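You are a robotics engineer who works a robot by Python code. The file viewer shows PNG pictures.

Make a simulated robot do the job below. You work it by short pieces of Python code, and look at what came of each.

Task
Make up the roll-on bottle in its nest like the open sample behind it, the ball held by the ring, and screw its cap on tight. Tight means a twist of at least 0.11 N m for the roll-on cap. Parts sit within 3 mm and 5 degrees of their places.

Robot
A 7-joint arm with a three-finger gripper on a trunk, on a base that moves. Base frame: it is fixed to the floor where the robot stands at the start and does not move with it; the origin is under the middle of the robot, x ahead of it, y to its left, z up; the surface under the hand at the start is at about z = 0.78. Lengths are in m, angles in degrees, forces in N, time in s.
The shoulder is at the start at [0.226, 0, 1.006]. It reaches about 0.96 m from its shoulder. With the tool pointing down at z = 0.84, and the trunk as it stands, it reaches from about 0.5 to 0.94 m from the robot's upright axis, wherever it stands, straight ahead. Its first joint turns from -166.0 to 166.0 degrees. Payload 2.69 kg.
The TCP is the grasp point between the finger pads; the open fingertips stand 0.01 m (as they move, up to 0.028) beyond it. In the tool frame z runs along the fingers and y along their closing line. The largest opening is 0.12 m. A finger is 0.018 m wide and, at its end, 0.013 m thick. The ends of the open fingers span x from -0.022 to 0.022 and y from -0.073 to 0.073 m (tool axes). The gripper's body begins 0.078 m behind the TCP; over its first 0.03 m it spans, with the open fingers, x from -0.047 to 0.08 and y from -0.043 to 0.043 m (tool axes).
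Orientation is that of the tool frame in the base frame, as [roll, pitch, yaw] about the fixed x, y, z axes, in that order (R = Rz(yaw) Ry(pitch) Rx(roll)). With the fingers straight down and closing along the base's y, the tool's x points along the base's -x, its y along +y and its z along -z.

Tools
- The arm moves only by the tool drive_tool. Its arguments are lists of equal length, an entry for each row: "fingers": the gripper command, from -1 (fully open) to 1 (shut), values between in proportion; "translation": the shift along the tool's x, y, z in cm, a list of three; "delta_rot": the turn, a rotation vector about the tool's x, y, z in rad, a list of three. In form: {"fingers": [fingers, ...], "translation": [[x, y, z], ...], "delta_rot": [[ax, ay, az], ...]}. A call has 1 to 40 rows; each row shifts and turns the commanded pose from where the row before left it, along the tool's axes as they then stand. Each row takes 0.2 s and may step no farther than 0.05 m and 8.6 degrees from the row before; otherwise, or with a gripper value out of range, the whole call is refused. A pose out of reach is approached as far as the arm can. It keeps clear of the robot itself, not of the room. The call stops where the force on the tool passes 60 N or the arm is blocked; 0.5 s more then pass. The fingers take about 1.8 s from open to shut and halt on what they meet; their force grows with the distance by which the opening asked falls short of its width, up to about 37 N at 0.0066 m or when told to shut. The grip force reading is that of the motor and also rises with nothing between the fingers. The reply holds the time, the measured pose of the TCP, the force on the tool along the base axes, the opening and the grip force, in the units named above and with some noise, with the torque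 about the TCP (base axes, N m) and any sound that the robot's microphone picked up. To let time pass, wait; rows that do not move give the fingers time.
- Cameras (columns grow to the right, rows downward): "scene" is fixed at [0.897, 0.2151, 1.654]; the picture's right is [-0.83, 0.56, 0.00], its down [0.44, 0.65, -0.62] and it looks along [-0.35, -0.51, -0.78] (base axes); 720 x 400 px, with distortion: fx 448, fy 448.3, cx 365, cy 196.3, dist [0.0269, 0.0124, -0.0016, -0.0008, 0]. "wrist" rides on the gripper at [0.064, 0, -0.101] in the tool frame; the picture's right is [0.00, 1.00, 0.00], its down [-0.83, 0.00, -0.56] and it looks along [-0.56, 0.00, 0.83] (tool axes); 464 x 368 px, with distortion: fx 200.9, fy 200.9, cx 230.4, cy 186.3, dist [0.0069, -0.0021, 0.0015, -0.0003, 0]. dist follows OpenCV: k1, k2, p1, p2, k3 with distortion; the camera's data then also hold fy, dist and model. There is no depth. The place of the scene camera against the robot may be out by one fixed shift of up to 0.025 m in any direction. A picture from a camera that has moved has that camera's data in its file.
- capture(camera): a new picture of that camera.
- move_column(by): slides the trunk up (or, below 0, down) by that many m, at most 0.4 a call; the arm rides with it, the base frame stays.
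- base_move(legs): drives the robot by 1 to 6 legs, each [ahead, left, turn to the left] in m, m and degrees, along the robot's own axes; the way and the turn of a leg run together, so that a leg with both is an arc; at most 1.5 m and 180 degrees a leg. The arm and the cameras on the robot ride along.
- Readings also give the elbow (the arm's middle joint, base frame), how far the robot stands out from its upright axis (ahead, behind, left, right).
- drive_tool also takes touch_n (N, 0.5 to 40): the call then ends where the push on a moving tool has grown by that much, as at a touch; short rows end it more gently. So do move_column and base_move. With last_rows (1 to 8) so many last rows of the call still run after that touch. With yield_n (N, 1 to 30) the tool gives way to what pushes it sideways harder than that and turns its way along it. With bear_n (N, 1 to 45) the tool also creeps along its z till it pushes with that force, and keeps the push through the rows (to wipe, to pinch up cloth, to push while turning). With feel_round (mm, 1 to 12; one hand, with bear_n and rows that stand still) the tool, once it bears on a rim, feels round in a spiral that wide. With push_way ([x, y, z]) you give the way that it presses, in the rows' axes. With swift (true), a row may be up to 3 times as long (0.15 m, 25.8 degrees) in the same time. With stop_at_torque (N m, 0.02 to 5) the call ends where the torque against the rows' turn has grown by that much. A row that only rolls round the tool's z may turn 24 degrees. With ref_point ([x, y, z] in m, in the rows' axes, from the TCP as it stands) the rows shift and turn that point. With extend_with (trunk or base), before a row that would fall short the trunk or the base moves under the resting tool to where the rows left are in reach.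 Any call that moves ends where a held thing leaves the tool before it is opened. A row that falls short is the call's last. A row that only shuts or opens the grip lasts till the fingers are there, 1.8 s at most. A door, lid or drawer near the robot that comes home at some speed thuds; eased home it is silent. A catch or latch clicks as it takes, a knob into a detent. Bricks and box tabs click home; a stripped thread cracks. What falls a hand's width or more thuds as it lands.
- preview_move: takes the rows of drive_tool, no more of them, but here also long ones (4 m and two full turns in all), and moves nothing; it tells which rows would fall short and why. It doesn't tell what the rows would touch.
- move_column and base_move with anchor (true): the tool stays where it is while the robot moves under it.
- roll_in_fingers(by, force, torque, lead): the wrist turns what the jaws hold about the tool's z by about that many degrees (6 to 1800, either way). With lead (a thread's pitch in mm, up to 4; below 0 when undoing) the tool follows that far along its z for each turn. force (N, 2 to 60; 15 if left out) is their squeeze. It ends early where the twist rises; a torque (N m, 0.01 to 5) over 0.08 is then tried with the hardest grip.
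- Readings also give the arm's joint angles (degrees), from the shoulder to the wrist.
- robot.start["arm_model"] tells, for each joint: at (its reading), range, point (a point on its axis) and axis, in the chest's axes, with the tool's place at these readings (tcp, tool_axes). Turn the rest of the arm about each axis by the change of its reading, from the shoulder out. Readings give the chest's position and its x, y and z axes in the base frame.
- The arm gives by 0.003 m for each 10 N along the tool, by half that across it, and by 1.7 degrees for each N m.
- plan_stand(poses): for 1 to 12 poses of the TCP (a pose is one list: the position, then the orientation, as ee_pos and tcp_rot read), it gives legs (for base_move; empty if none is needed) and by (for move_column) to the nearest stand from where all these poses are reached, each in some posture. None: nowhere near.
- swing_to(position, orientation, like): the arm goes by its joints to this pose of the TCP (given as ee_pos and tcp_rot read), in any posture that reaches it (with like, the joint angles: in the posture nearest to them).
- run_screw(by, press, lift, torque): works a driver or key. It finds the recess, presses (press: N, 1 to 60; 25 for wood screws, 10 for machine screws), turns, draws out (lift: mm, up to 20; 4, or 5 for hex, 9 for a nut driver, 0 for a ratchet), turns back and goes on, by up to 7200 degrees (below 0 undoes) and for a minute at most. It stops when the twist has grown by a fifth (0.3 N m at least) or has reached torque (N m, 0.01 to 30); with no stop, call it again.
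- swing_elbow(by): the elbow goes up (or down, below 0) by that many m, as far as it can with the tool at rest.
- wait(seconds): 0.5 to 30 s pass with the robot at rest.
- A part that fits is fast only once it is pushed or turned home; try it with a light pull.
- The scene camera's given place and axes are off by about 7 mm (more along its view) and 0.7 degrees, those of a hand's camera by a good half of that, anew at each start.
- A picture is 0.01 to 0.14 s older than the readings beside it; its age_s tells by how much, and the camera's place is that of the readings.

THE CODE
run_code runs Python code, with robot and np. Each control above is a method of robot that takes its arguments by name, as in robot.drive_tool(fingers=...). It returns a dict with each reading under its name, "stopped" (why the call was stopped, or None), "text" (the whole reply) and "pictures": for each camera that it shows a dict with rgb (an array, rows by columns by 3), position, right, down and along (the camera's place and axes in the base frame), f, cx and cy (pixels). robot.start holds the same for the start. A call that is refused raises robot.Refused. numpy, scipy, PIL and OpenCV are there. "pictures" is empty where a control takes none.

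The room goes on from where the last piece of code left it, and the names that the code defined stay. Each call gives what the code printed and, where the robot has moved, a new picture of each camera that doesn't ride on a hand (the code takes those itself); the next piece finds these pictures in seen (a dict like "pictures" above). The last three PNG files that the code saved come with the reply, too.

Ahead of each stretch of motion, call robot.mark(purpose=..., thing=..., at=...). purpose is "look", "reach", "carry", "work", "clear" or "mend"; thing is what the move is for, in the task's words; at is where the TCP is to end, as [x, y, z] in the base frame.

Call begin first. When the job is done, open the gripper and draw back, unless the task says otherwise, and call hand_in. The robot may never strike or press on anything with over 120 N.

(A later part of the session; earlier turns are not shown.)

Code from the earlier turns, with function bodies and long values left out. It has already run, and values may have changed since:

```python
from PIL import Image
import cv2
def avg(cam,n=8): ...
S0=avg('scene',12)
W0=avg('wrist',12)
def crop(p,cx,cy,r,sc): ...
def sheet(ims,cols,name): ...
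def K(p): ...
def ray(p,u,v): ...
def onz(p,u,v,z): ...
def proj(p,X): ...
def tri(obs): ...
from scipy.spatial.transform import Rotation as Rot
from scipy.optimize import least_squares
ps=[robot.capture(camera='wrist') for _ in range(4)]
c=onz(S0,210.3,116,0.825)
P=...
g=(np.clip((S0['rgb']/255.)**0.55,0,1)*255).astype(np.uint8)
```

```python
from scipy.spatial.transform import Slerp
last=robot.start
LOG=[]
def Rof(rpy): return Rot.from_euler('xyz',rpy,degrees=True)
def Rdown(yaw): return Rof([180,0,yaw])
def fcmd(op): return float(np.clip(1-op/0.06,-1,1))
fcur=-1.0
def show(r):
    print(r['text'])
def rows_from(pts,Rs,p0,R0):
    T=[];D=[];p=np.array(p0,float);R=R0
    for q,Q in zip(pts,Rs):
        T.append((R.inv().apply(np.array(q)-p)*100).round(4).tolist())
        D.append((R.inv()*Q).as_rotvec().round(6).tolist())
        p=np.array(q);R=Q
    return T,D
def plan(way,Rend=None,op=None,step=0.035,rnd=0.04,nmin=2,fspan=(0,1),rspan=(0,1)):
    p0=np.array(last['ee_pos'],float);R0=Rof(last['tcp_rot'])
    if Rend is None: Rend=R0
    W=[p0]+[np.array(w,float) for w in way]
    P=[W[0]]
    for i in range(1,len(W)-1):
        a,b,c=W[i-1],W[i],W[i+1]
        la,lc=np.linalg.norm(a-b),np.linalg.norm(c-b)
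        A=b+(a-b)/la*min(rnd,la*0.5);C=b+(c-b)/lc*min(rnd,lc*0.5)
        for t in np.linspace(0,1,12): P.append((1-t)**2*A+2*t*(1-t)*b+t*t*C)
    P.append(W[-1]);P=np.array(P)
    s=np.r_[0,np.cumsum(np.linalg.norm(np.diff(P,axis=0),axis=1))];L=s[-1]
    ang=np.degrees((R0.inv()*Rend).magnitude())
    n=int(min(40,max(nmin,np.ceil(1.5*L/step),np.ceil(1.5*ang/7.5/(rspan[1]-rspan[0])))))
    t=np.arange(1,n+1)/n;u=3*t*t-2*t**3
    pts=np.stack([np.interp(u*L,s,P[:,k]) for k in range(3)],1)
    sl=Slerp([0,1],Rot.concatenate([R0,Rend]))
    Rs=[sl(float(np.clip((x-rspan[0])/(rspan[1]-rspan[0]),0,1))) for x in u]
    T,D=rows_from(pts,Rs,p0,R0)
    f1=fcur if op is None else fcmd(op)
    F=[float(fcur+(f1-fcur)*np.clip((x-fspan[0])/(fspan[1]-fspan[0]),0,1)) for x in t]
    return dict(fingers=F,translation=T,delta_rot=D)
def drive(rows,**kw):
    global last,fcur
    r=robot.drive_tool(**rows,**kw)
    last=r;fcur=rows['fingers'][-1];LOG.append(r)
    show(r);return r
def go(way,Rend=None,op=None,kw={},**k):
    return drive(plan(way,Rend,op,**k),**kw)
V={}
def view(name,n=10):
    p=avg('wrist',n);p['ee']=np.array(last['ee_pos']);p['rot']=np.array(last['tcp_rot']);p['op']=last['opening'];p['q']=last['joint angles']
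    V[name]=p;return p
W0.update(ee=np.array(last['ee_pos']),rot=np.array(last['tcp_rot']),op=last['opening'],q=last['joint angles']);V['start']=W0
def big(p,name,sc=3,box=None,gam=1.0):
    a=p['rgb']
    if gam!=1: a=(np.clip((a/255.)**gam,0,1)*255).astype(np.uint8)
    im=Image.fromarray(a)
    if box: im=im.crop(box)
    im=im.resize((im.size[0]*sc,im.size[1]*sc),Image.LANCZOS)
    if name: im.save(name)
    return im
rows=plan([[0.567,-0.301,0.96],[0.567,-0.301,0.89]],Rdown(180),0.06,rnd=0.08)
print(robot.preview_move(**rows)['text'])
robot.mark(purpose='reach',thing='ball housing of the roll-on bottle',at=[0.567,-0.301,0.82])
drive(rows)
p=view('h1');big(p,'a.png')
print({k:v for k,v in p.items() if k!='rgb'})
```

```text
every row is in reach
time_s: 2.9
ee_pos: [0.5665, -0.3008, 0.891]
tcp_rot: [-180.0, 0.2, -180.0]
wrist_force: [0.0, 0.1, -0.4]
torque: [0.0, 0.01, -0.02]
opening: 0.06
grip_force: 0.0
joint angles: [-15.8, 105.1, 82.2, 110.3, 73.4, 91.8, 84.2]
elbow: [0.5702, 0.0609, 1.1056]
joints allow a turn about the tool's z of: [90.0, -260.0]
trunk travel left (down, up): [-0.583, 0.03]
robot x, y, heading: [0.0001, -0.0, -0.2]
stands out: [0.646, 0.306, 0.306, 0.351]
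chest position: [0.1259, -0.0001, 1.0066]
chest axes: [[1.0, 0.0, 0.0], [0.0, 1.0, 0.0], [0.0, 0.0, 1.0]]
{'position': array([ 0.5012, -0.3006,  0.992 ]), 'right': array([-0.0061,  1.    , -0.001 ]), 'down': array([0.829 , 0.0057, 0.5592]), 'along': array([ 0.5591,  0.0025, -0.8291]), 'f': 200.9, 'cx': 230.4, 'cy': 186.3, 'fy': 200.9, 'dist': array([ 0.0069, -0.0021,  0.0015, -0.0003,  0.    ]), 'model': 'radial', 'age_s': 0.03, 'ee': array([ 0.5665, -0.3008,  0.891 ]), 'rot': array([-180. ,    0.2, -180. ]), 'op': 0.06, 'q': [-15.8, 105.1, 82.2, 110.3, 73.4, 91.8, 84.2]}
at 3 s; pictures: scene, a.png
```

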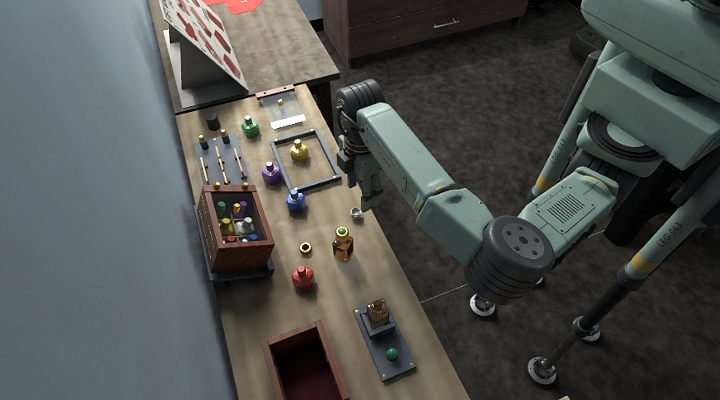

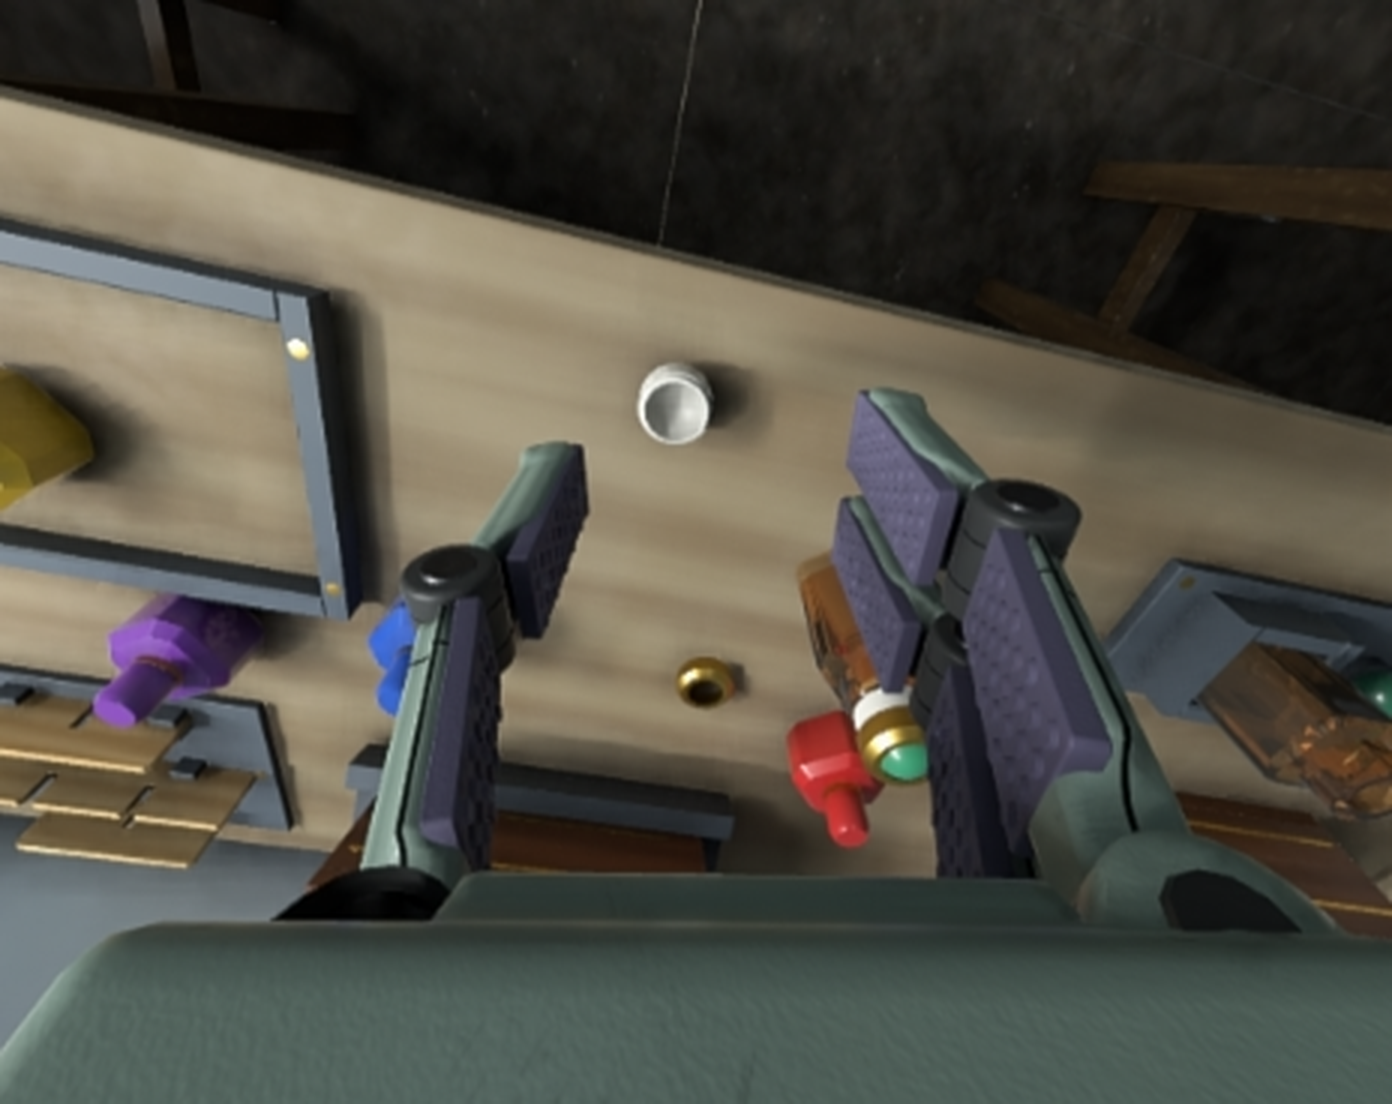

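```python
from PIL import ImageDraw
def gcrop(p,cx,cy,r=20,sc=14,gam=1.0,pts=None,grid=True):
    cx=int(round(cx));cy=int(round(cy))
    im=big(p,None,sc,(cx-r,cy-r,cx+r,cy+r),gam);d=ImageDraw.Draw(im)
    f=lambda u,v:((u-(cx-r)+0.5)*sc,(v-(cy-r)+0.5)*sc)
    if grid:
        st=5 if r<=25 else 10
        for u in range((cx-r)//st*st+st,cx+r,st):
            x,_=f(u,0);d.line([(x,0),(x,8)],fill=(255,255,0));d.text((x-8,10),str(u),fill=(255,255,0))
            for v in range((cy-r)//st*st+st,cy+r,st):
                _,y=f(0,v);d.rectangle([x-1,y-1,x,y],fill=(0,255,255))
        for v in range((cy-r)//st*st+st,cy+r,st):
            _,y=f(0,v);d.line([(0,y),(8,y)],fill=(255,255,0));d.text((10,y-5),str(v),fill=(255,255,0))
    if pts is not None:
        for u,v in pts:
            x,y=f(u,v);d.ellipse([x-1.2,y-1.2,x+1.2,y+1.2],fill=(255,0,0))
    return im
h=V['h1']
sheet([gcrop(h,225,135),gcrop(h,298,245),gcrop(h,235,228),gcrop(h,444,255,gam=0.7),gcrop(h,99,116),gcrop(h,111,196)],3,'a.png')
sheet([gcrop(h,185,178,40,10,0.7),gcrop(h,300,165,40,10,0.7),gcrop(W0,125,195,40,10,0.7),gcrop(W0,355,175,40,10,0.7)],2,'b.png')
```

```text
at 3 s; pictures: a.png, b.png
```

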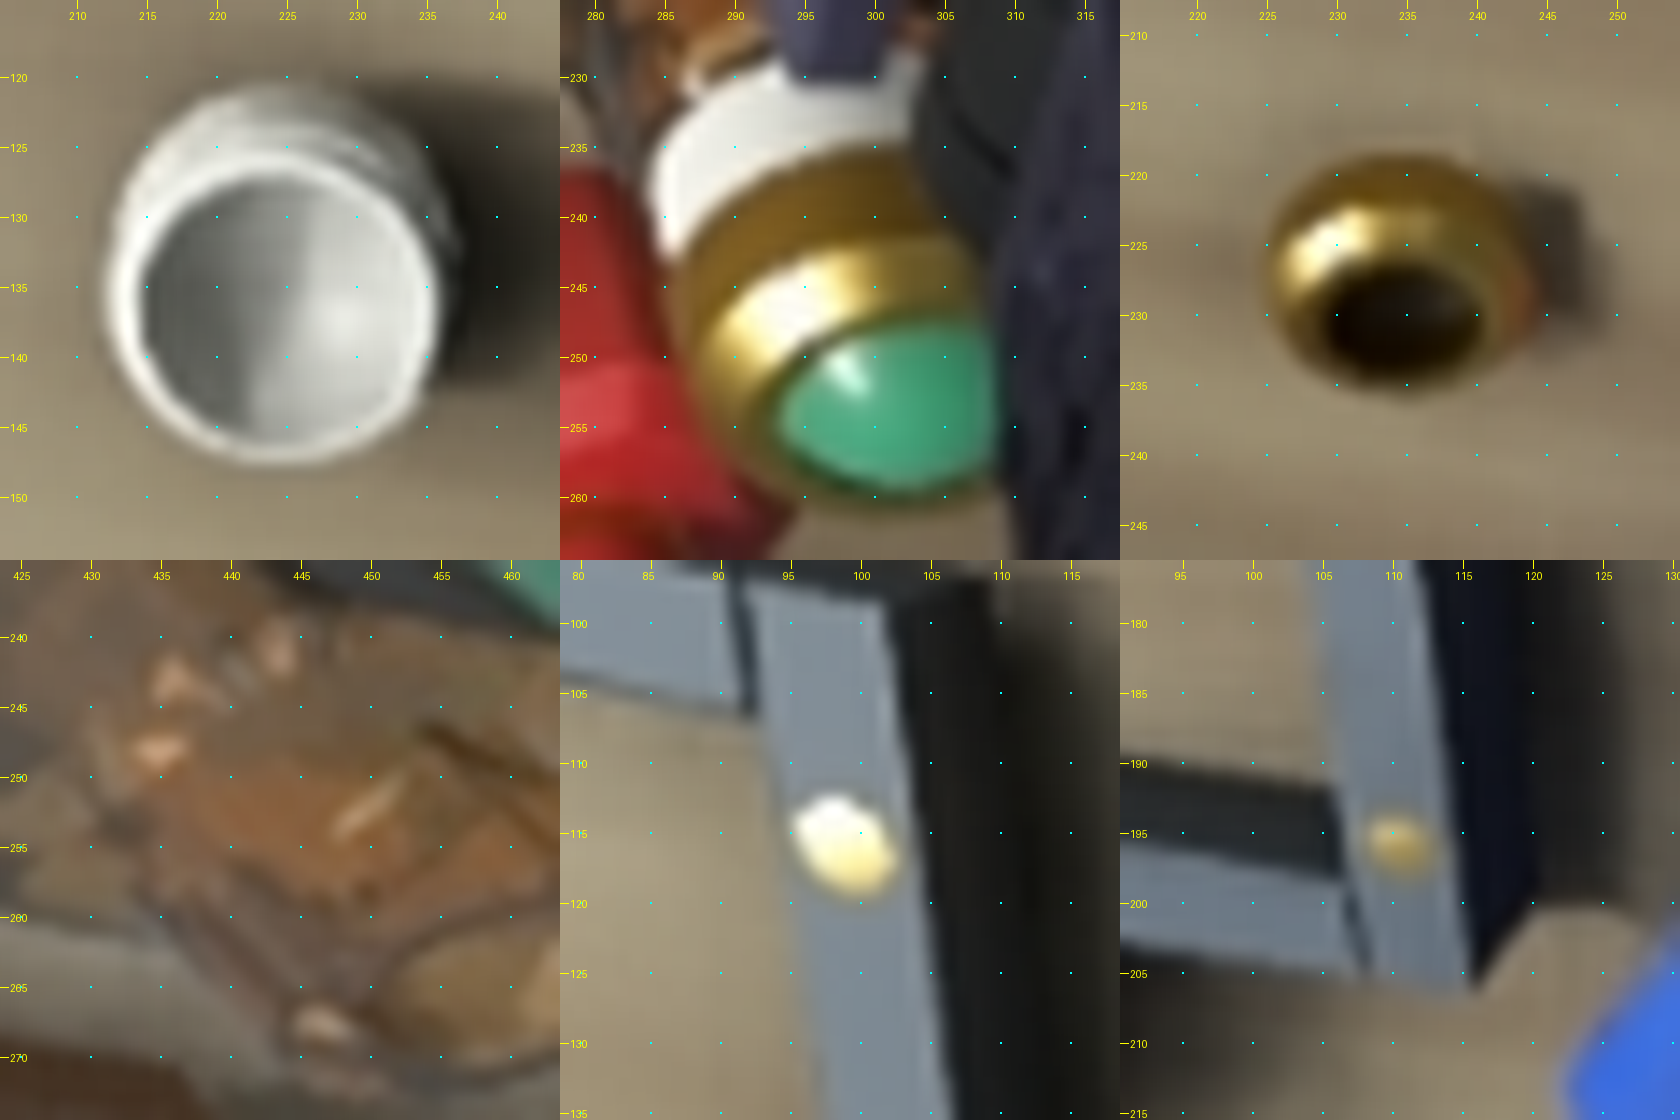

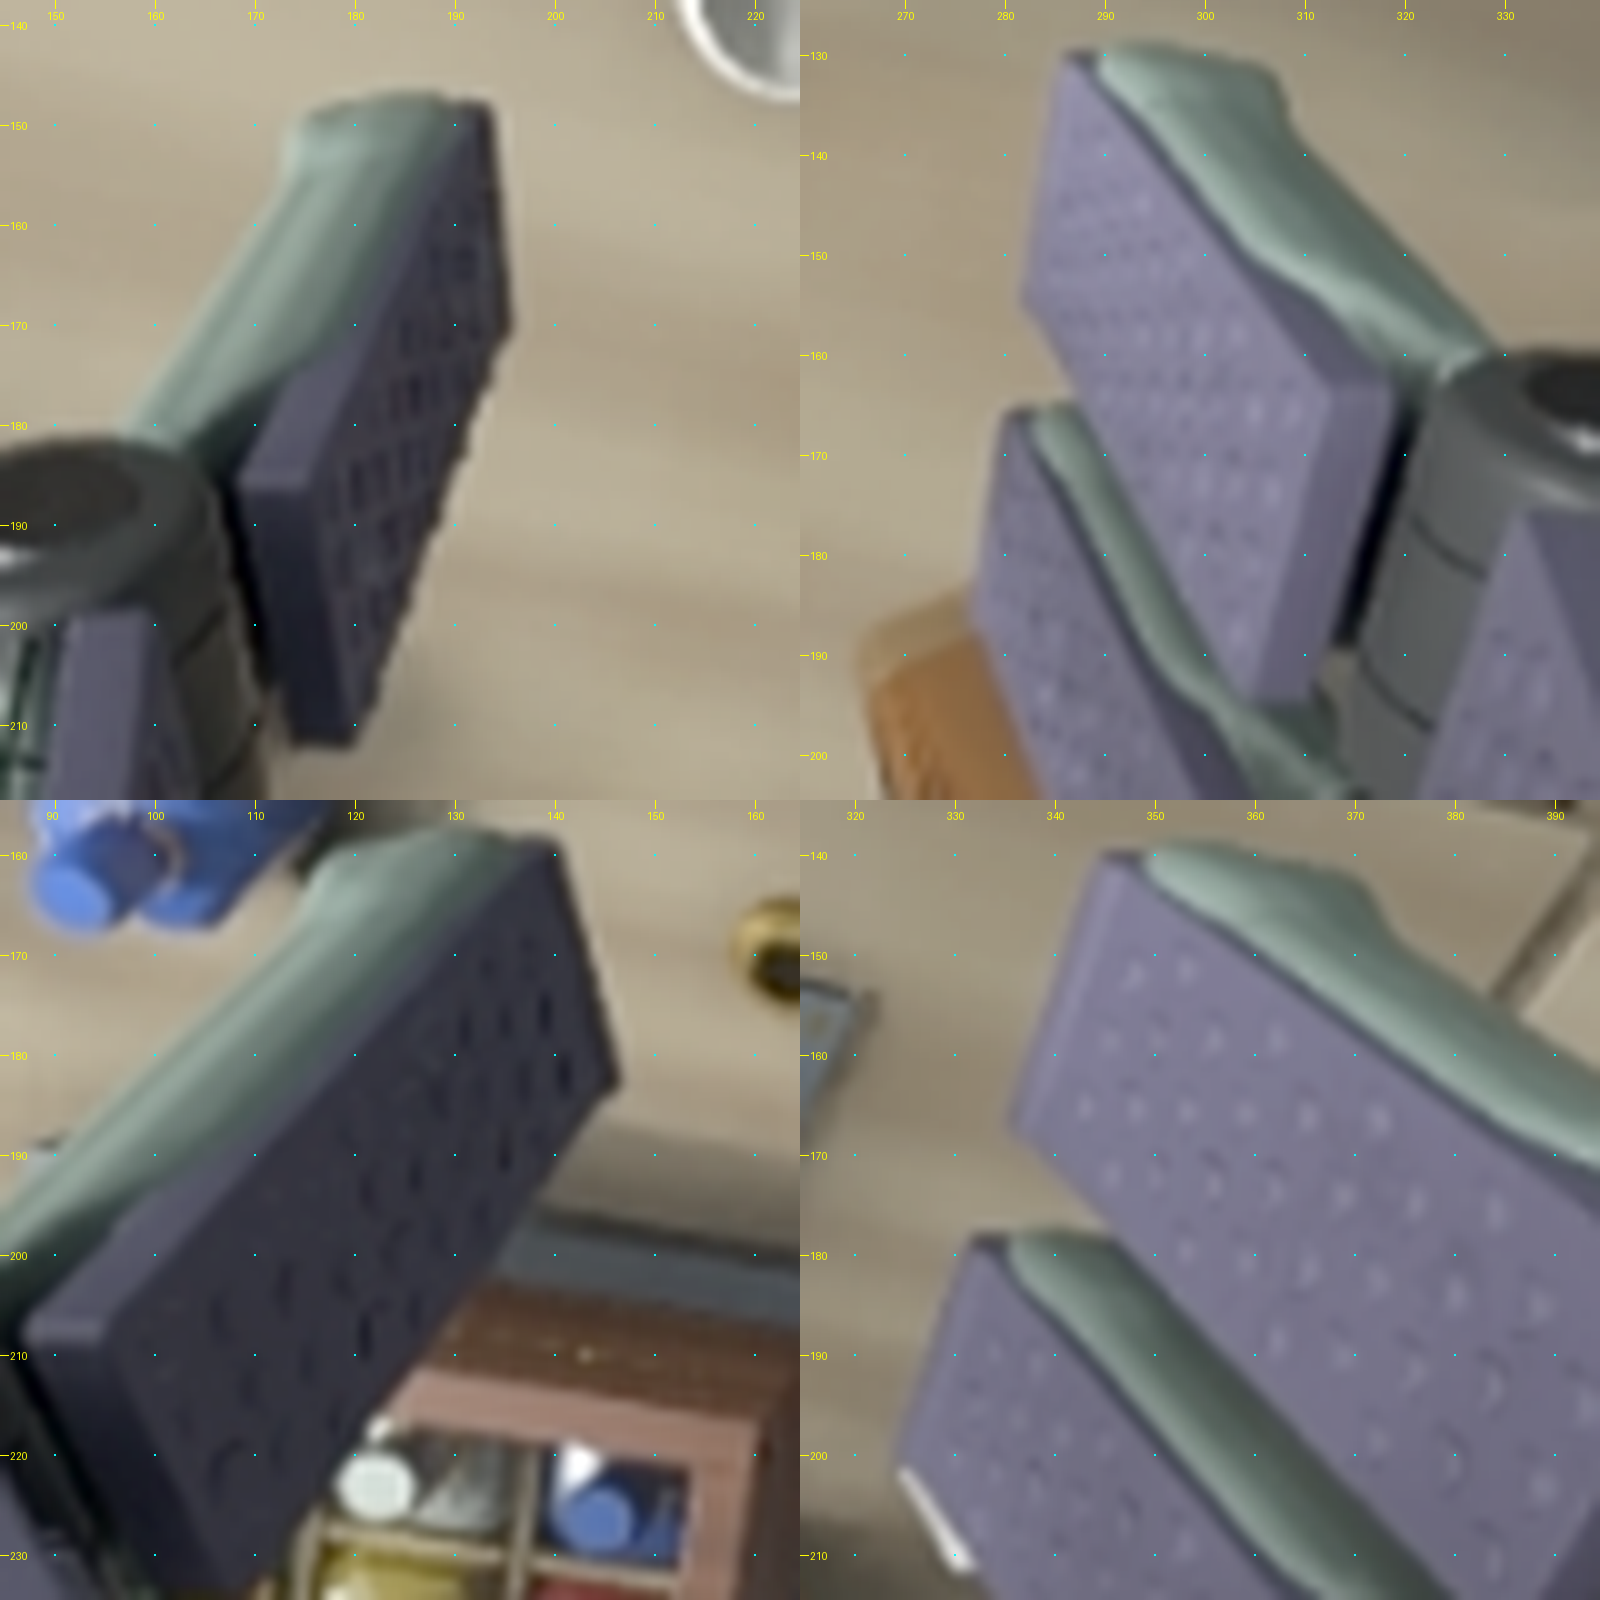

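```python
sheet([gcrop(W0,70,92),gcrop(W0,81,146),gcrop(W0,254,152,gam=0.7),gcrop(W0,312,166,gam=0.7),gcrop(W0,39,165),gcrop(W0,192,195),
       ],3,'a.png')
sheet([gcrop(h,39,235),gcrop(h,283,272),gcrop(h,392,196,gam=0.7),gcrop(W0,141,105),gcrop(W0,171,168),gcrop(h,85,236)],3,'b.png')
sheet([gcrop(S0,335,177),gcrop(S0,285,180),gcrop(S0,370,308,gam=0.7),gcrop(S0,398,366,gam=0.7),gcrop(S0,303,258),gcrop(S0,349,222)],3,'c.png')
```

```text
at 3 s; pictures: a.png, b.png, c.png
```

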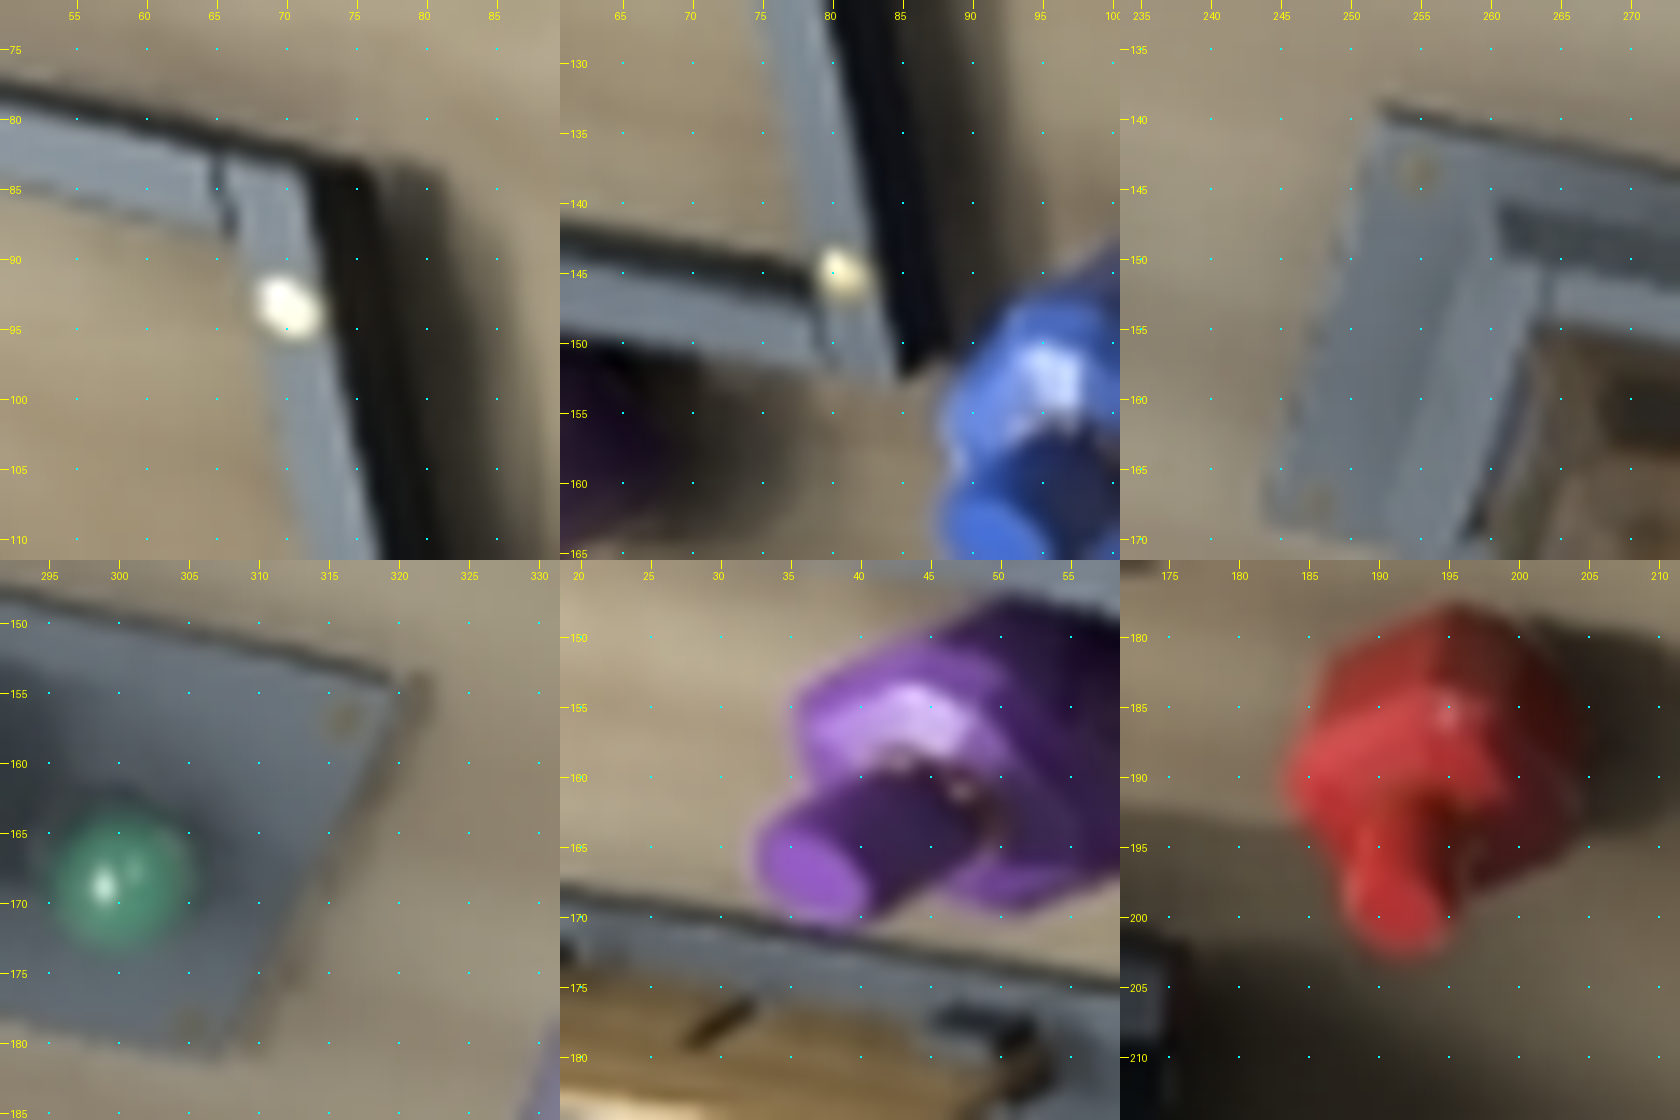

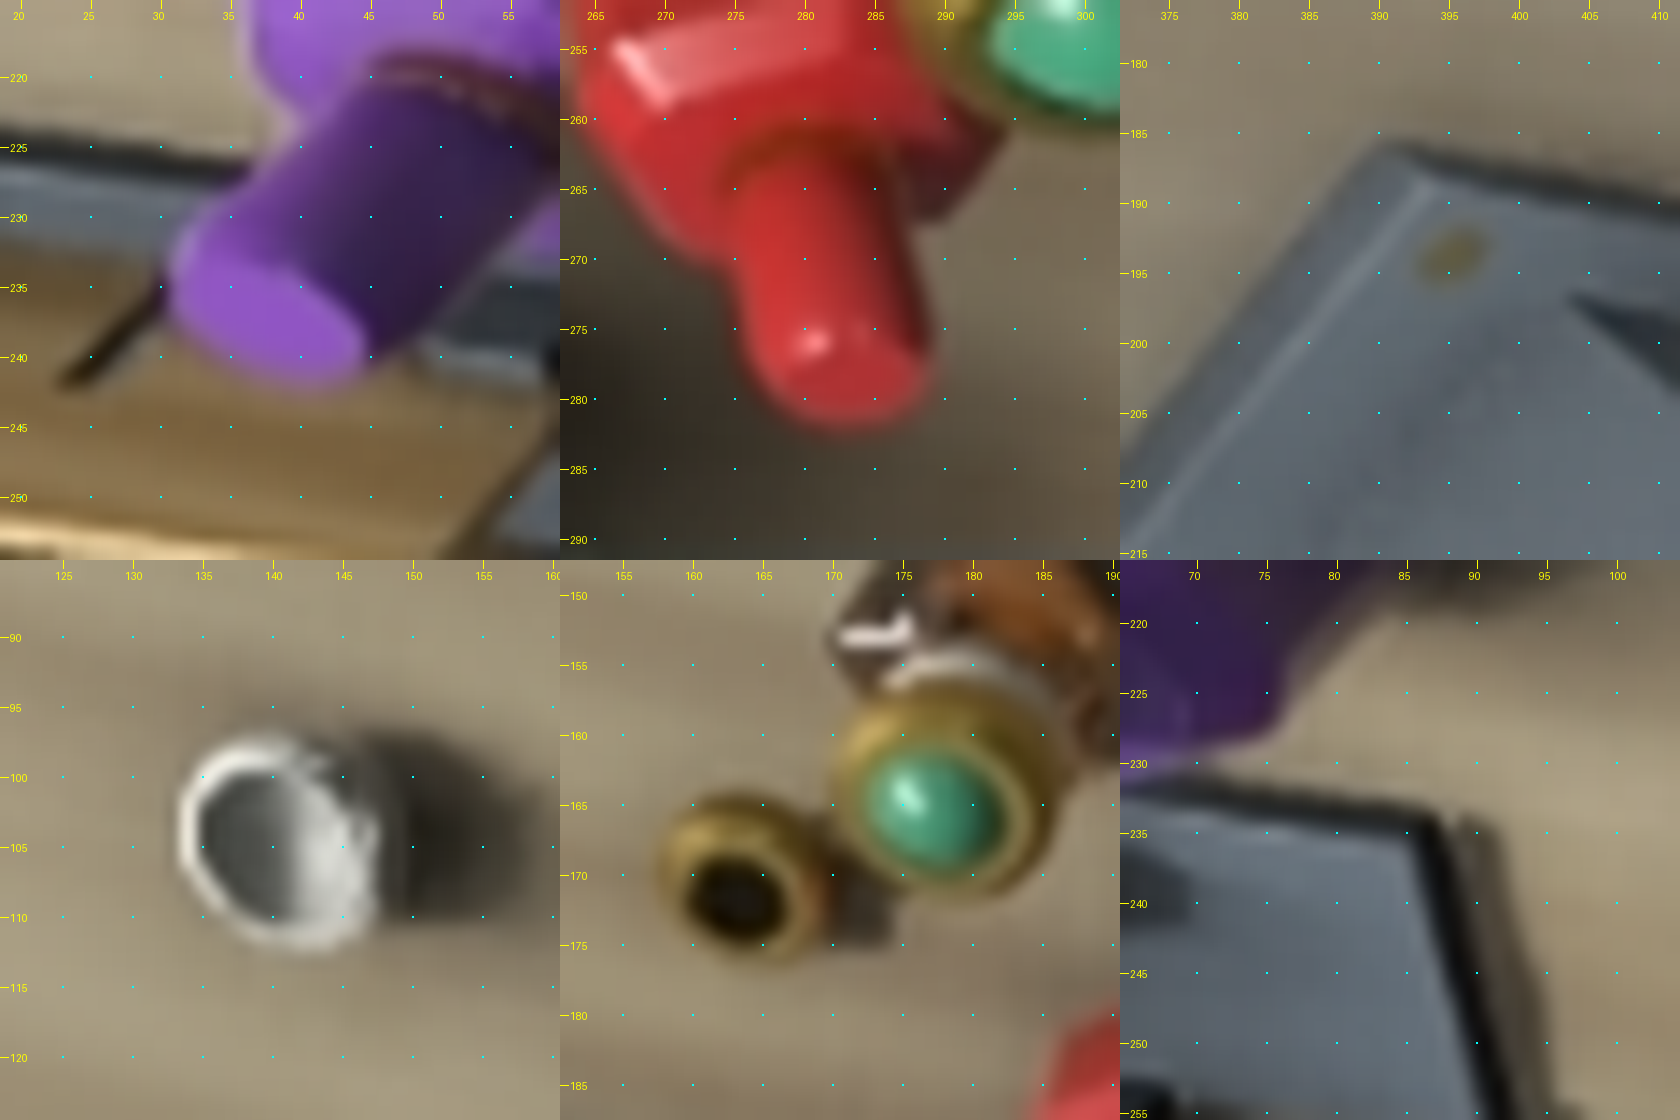

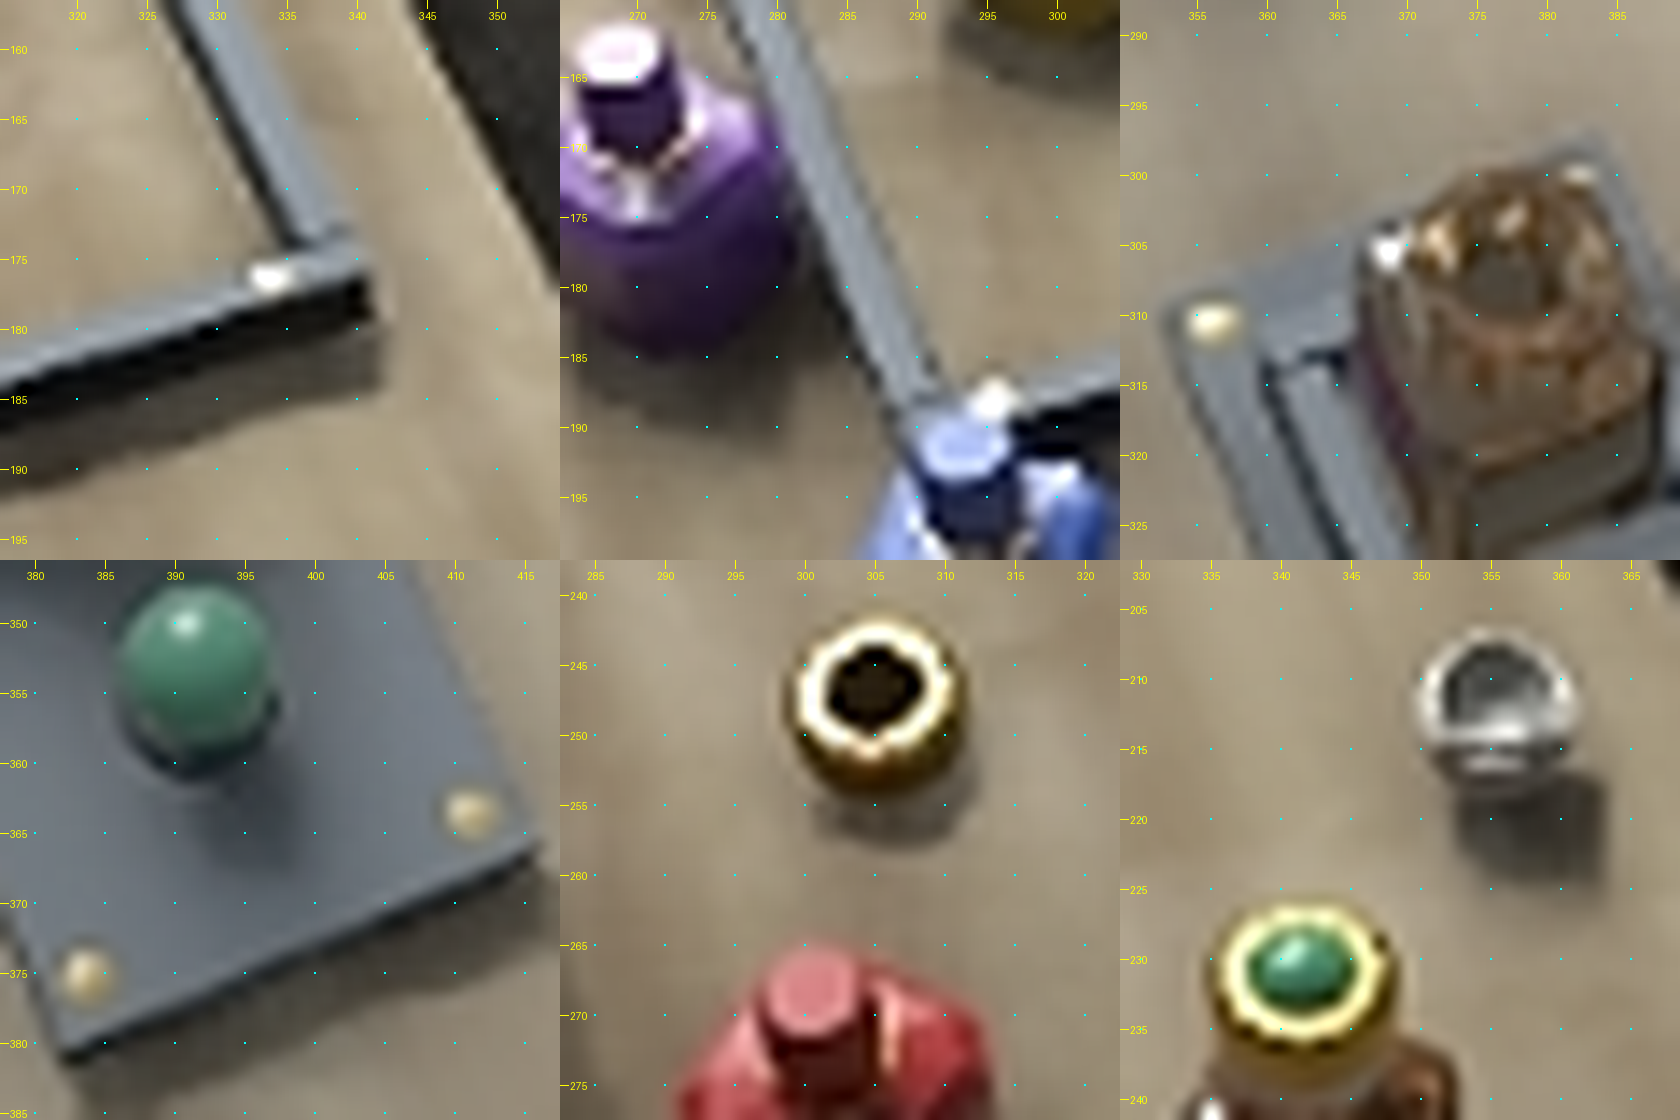

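```python
OBS={
'fs1':{'start':(70.2,93.5),'h1':(98.9,115.9),'S':(333.8,176.4)},
'fs2':{'start':(80.8,145.1),'h1':(110.6,196.0),'S':(295.4,188.0)},
'fc1':{'start':(71.2,83.5),'h1':(101.4,98.4),'S':(340.8,176.2)},
'fc2':{'start':(84.7,152.8),'h1':(115.6,206.5)},
'ns1':{'start':(254.8,143.6),'h1':(395.3,193.8),'S':(382.4,300.3)},
'ns2':{'start':(247.8,167.1),'S':(356.2,310.6)},
'ns3':{'start':(316.1,157.0),'S':(411.1,363.6)},
'ns4':{'start':(305.1,178.6),'S':(383.8,375.1)},
'nc1':{'start':(252.3,140.2),'h1':(393.8,188.2)},
'ball':{'start':(300.1,168.5),'S':(391.5,353.0)},
'pur':{'start':(36.7,167.2),'h1':(37.8,237.5),'S':(268.7,163.3)},
'red':{'start':(191.4,199.7),'h1':(283.6,278.6),'S':(300.5,268.3)},
'blue':{'start':(91.5,164.2),'S':(293.2,191.3)},
'ring':{'start':(163.1,171.8),'h1':(234.7,230.5),'S':(304.9,246.5)},
'hous':{'start':(140.0,105.1),'h1':(224.4,136.6),'S':(355.4,210.8)},
'samp':{'start':(177.5,165.5),'S':(341.5,230.7)},
'pc':{'h1':(85.0,235.9)},
}
del OBS['pc']
# pad corners: (view, side(-1 thumb,+1 fingers), finger centre sign, edge sign, distal?, uv)
PAD=[('start',-1,0,1,1,(140.3,158.6)),('start',-1,0,-1,1,(146.7,183.3)),('start',-1,0,1,0,(94.6,208.5)),
('start',1,1,1,1,(344.3,139.7)),('start',1,1,-1,1,(335,167)),('start',1,-1,1,1,(331.7,178.2)),('start',1,-1,-1,1,(323.7,200.5)),
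('h1',-1,0,1,1,(193.5,147.8)),('h1',-1,0,-1,1,(195.8,170.5)),('h1',-1,0,1,0,(174.7,186)),('h1',-1,0,-1,0,(180,212.3)),
('h1',1,1,1,1,(285.8,129.7)),('h1',1,1,-1,1,(281.3,155)),('h1',1,1,1,0,(312.6,164)),('h1',1,1,-1,0,(304.5,195)),('h1',1,-1,1,1,(279.8,165.5)),('h1',1,-1,-1,1,(276.3,186))]
def camR(p):
    M=np.stack([p['right'],p['down'],p['along']],1);U,_,Vt=np.linalg.svd(M);return U@Vt
def mk(p,pos,M):
    q=dict(p);q.update(position=pos,right=M[:,0],down=M[:,1],along=M[:,2]);return q
def corr(p,d):
    M=camR(p);return mk(p,np.array(p['position'])+M@d[:3],M@Rot.from_rotvec(d[3:6]).as_matrix())
def mount():
    t=np.mean([Rof(p['rot']).inv().apply(p['position']-p['ee']) for p in V.values()],0)
    R=Rot.concatenate([Rof(p['rot']).inv()*Rot.from_matrix(camR(p)) for p in V.values()]).mean().as_matrix()
    return mk(W0,t,R)
def BA(verbose=True):
    global dW,dS,PT,TC,dV,G
    names=list(OBS);vs=list(V);pv=sorted({x[0] for x in PAD});G=mount()
    X0=[tri([((S0 if v=='S' else V[v]),*uv) for v,uv in OBS[n].items()])[0] for n in names]
    x0=np.r_[np.zeros(12),0.009,0.013,0.035,0,0,[0.02]*len(pv),np.zeros(6*len(vs)),np.ravel(X0)]
    i1=17+len(pv);i2=i1+6*len(vs)
    def res(x,lab=None):
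        r=list(x[:3]/0.004)+list(x[3:6]/0.007)+list(x[6:9]/0.015)+list(x[9:12]/0.012)+[(x[12]-0.009)/0.0005,(x[13]-0.013)/0.0005,x[15]/0.001,x[16]/0.0005]
        C={'S':corr(S0,x[6:12])}
        for i,v in enumerate(vs):
            d=x[i1+6*i:i1+6*i+6];C[v]=corr(corr(V[v],d),x[:6]);r+=list(d[:3]/0.00025)+list(d[3:]/0.0008)
        for i,n in enumerate(names):
            for v,uv in OBS[n].items():
                e=proj(C[v],x[i2+3*i:i2+3*i+3])[0]-uv;r+=list(e/0.3)
                if lab is not None: lab.append((n,v,e))
        T=corr(G,x[:6])
        for v,s,c,e_,dis,uv in PAD:
            z=x[17+pv.index(v)]-(0 if dis else x[14])
            e=proj(T,[c*x[13]+e_*x[12],s*(V[v]['op']/2+(x[15] if dis else x[16])),z])[0]-uv;r+=list(e/0.5)
            if lab is not None: lab.append(('pad',v,e))
        r.append((x[17+pv.index('start')]-0.01)/0.0007)
        return np.array(r)
    sol=least_squares(res,x0,x_scale=0.001,loss='soft_l1');x=sol.x
    sd=np.sqrt(np.diag(np.linalg.inv(sol.jac.T@sol.jac)))
    dW=x[:6];dS=x[6:12];TC=corr(G,dW);dV={v:x[i1+6*i:i1+6*i+6] for i,v in enumerate(vs)}
    PT={n:x[i2+3*i:i2+3*i+3] for i,n in enumerate(names)}
    if verbose:
        print('cost',sol.cost,'dW',dW,'sd',sd[:6],'\ndS',dS,'\npad',x[12:17],dict(zip(pv,x[17:i1].round(4))),'cam in tool',TC['position'],TC['along'],TC['right'])
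        for i,n in enumerate(names): print(n,PT[n],sd[i2+3*i:i2+3*i+3])
        lab=[];res(x,lab)
        print([(n,v,e.round(1).tolist()) for n,v,e in lab if np.linalg.norm(e)>0.7])
def cam(v):
    if v=='S': return corr(S0,dS)
    return corr(corr(V[v],dV.get(v,np.zeros(6))),dW)
BA()
```

```text
cost 14.432733934694644 dW [-0.0052  0.0006  0.0002 -0.0078 -0.004  -0.0034] sd [0.0004 0.0006 0.001  0.0032 0.0025 0.0018] 
dS [-0.006   0.003   0.015  -0.0127 -0.0024  0.0021] 
pad [0.0089 0.0131 0.0467 0.0005 0.0023] {'h1': np.float64(0.027), 'start': np.float64(0.01)} cam in tool [ 0.0648 -0.0047 -0.1015] [-0.5627 -0.003   0.8267] [0.0053 1.     0.0072]
fs1 [ 0.5573 -0.4353  0.7913] [0.0009 0.0014 0.0024]
fs2 [ 0.6543 -0.455   0.7933] [0.0012 0.0012 0.0018]
fc1 [ 0.5416 -0.4285  0.7888] [0.0009 0.0016 0.0027]
fc2 [ 0.6709 -0.4536  0.7938] [0.0018 0.0017 0.0025]
ns1 [ 0.6499 -0.1003  0.7888] [0.0011 0.0008 0.0014]
ns2 [ 0.7053 -0.1119  0.7878] [0.0013 0.0009 0.002 ]
ns3 [0.6788 0.0323 0.7884] [0.0015 0.001  0.0021]
ns4 [0.7328 0.0204 0.7888] [0.0016 0.001  0.0021]
nc1 [ 0.6421 -0.1057  0.7883] [0.0011 0.0009 0.0015]
ball [ 0.7002 -0.0009  0.8008] [0.0014 0.001  0.002 ]
pur [ 0.6824 -0.526   0.8355] [0.0012 0.0013 0.0016]
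red [ 0.7592 -0.2328  0.8369] [0.0012 0.0007 0.0014]
blue [ 0.6753 -0.4171  0.8352] [0.0011 0.0013 0.0019]
ring [ 0.7168 -0.2995  0.7907] [0.0012 0.0007 0.0015]
hous [ 0.5742 -0.3125  0.7992] [0.0008 0.0005 0.0016]
samp [ 0.6548 -0.2397  0.8756] [0.001  0.0008 0.0017]
[('pad', 'h1', [-0.2, 1.0])]
at 3 s; pictures: none, as the robot has not moved
```

```python
go([[0.5742,-0.3125,0.842]],Rdown(180),0.042,step=0.02)
p=view('h2');big(p,'a.png')
def circ(c,r,n=60): 
    a=np.linspace(0,2*np.pi,n,endpoint=False);return np.array(c)+np.stack([r*np.cos(a),r*np.sin(a),0*a],1)
c=cam('h2')
def marks(v,names,r=20,sc=14,gam=0.8,cols=3,fn='b.png'):
    c=cam(v);ims=[]
    for n in names:
        uv=proj(c,PT[n])[0]
        if 0<uv[0]<464 and 0<uv[1]<310:
            print(n,uv.round(1));im=gcrop(V[v],*uv,r,sc,gam,pts=[uv]);ImageDraw.Draw(im).text((60,30),n,fill=(255,0,0));ims.append(im)
    sheet(ims,cols,fn)
marks('h2',['hous','fs1','fs2','ring','pur','ns1','samp'])
```

```text
time_s: 4.2
ee_pos: [0.5739, -0.3116, 0.84]
tcp_rot: [-179.7, -0.3, -180.0]
wrist_force: [0.3, 0.2, -0.5]
torque: [-0.01, -0.04, 0.0]
opening: 0.0418
grip_force: 0.1
joint angles: [-13.7, 101.5, 87.5, 109.4, 78.1, 88.2, 84.2]
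elbow: [0.5741, 0.0488, 1.0785]
joints allow a turn about the tool's z of: [90.0, -260.0]
trunk travel left (down, up): [-0.583, 0.03]
robot x, y, heading: [0.0001, -0.0, -0.2]
stands out: [0.653, 0.306, 0.306, 0.355]
chest position: [0.1259, -0.0001, 1.0066]
chest axes: [[1.0, 0.0, 0.0], [0.0, 1.0, 0.0], [0.0, 0.0, 1.0]]
hous [239.4 153.3]
fs1 [ 79.4 127. ]
fs2 [ 98.  221.2]
ring [246.2 258.9]
pur [  7.1 274.8]
ns1 [444.2 219.4]
at 4 s; pictures: scene, a.png, b.png
```

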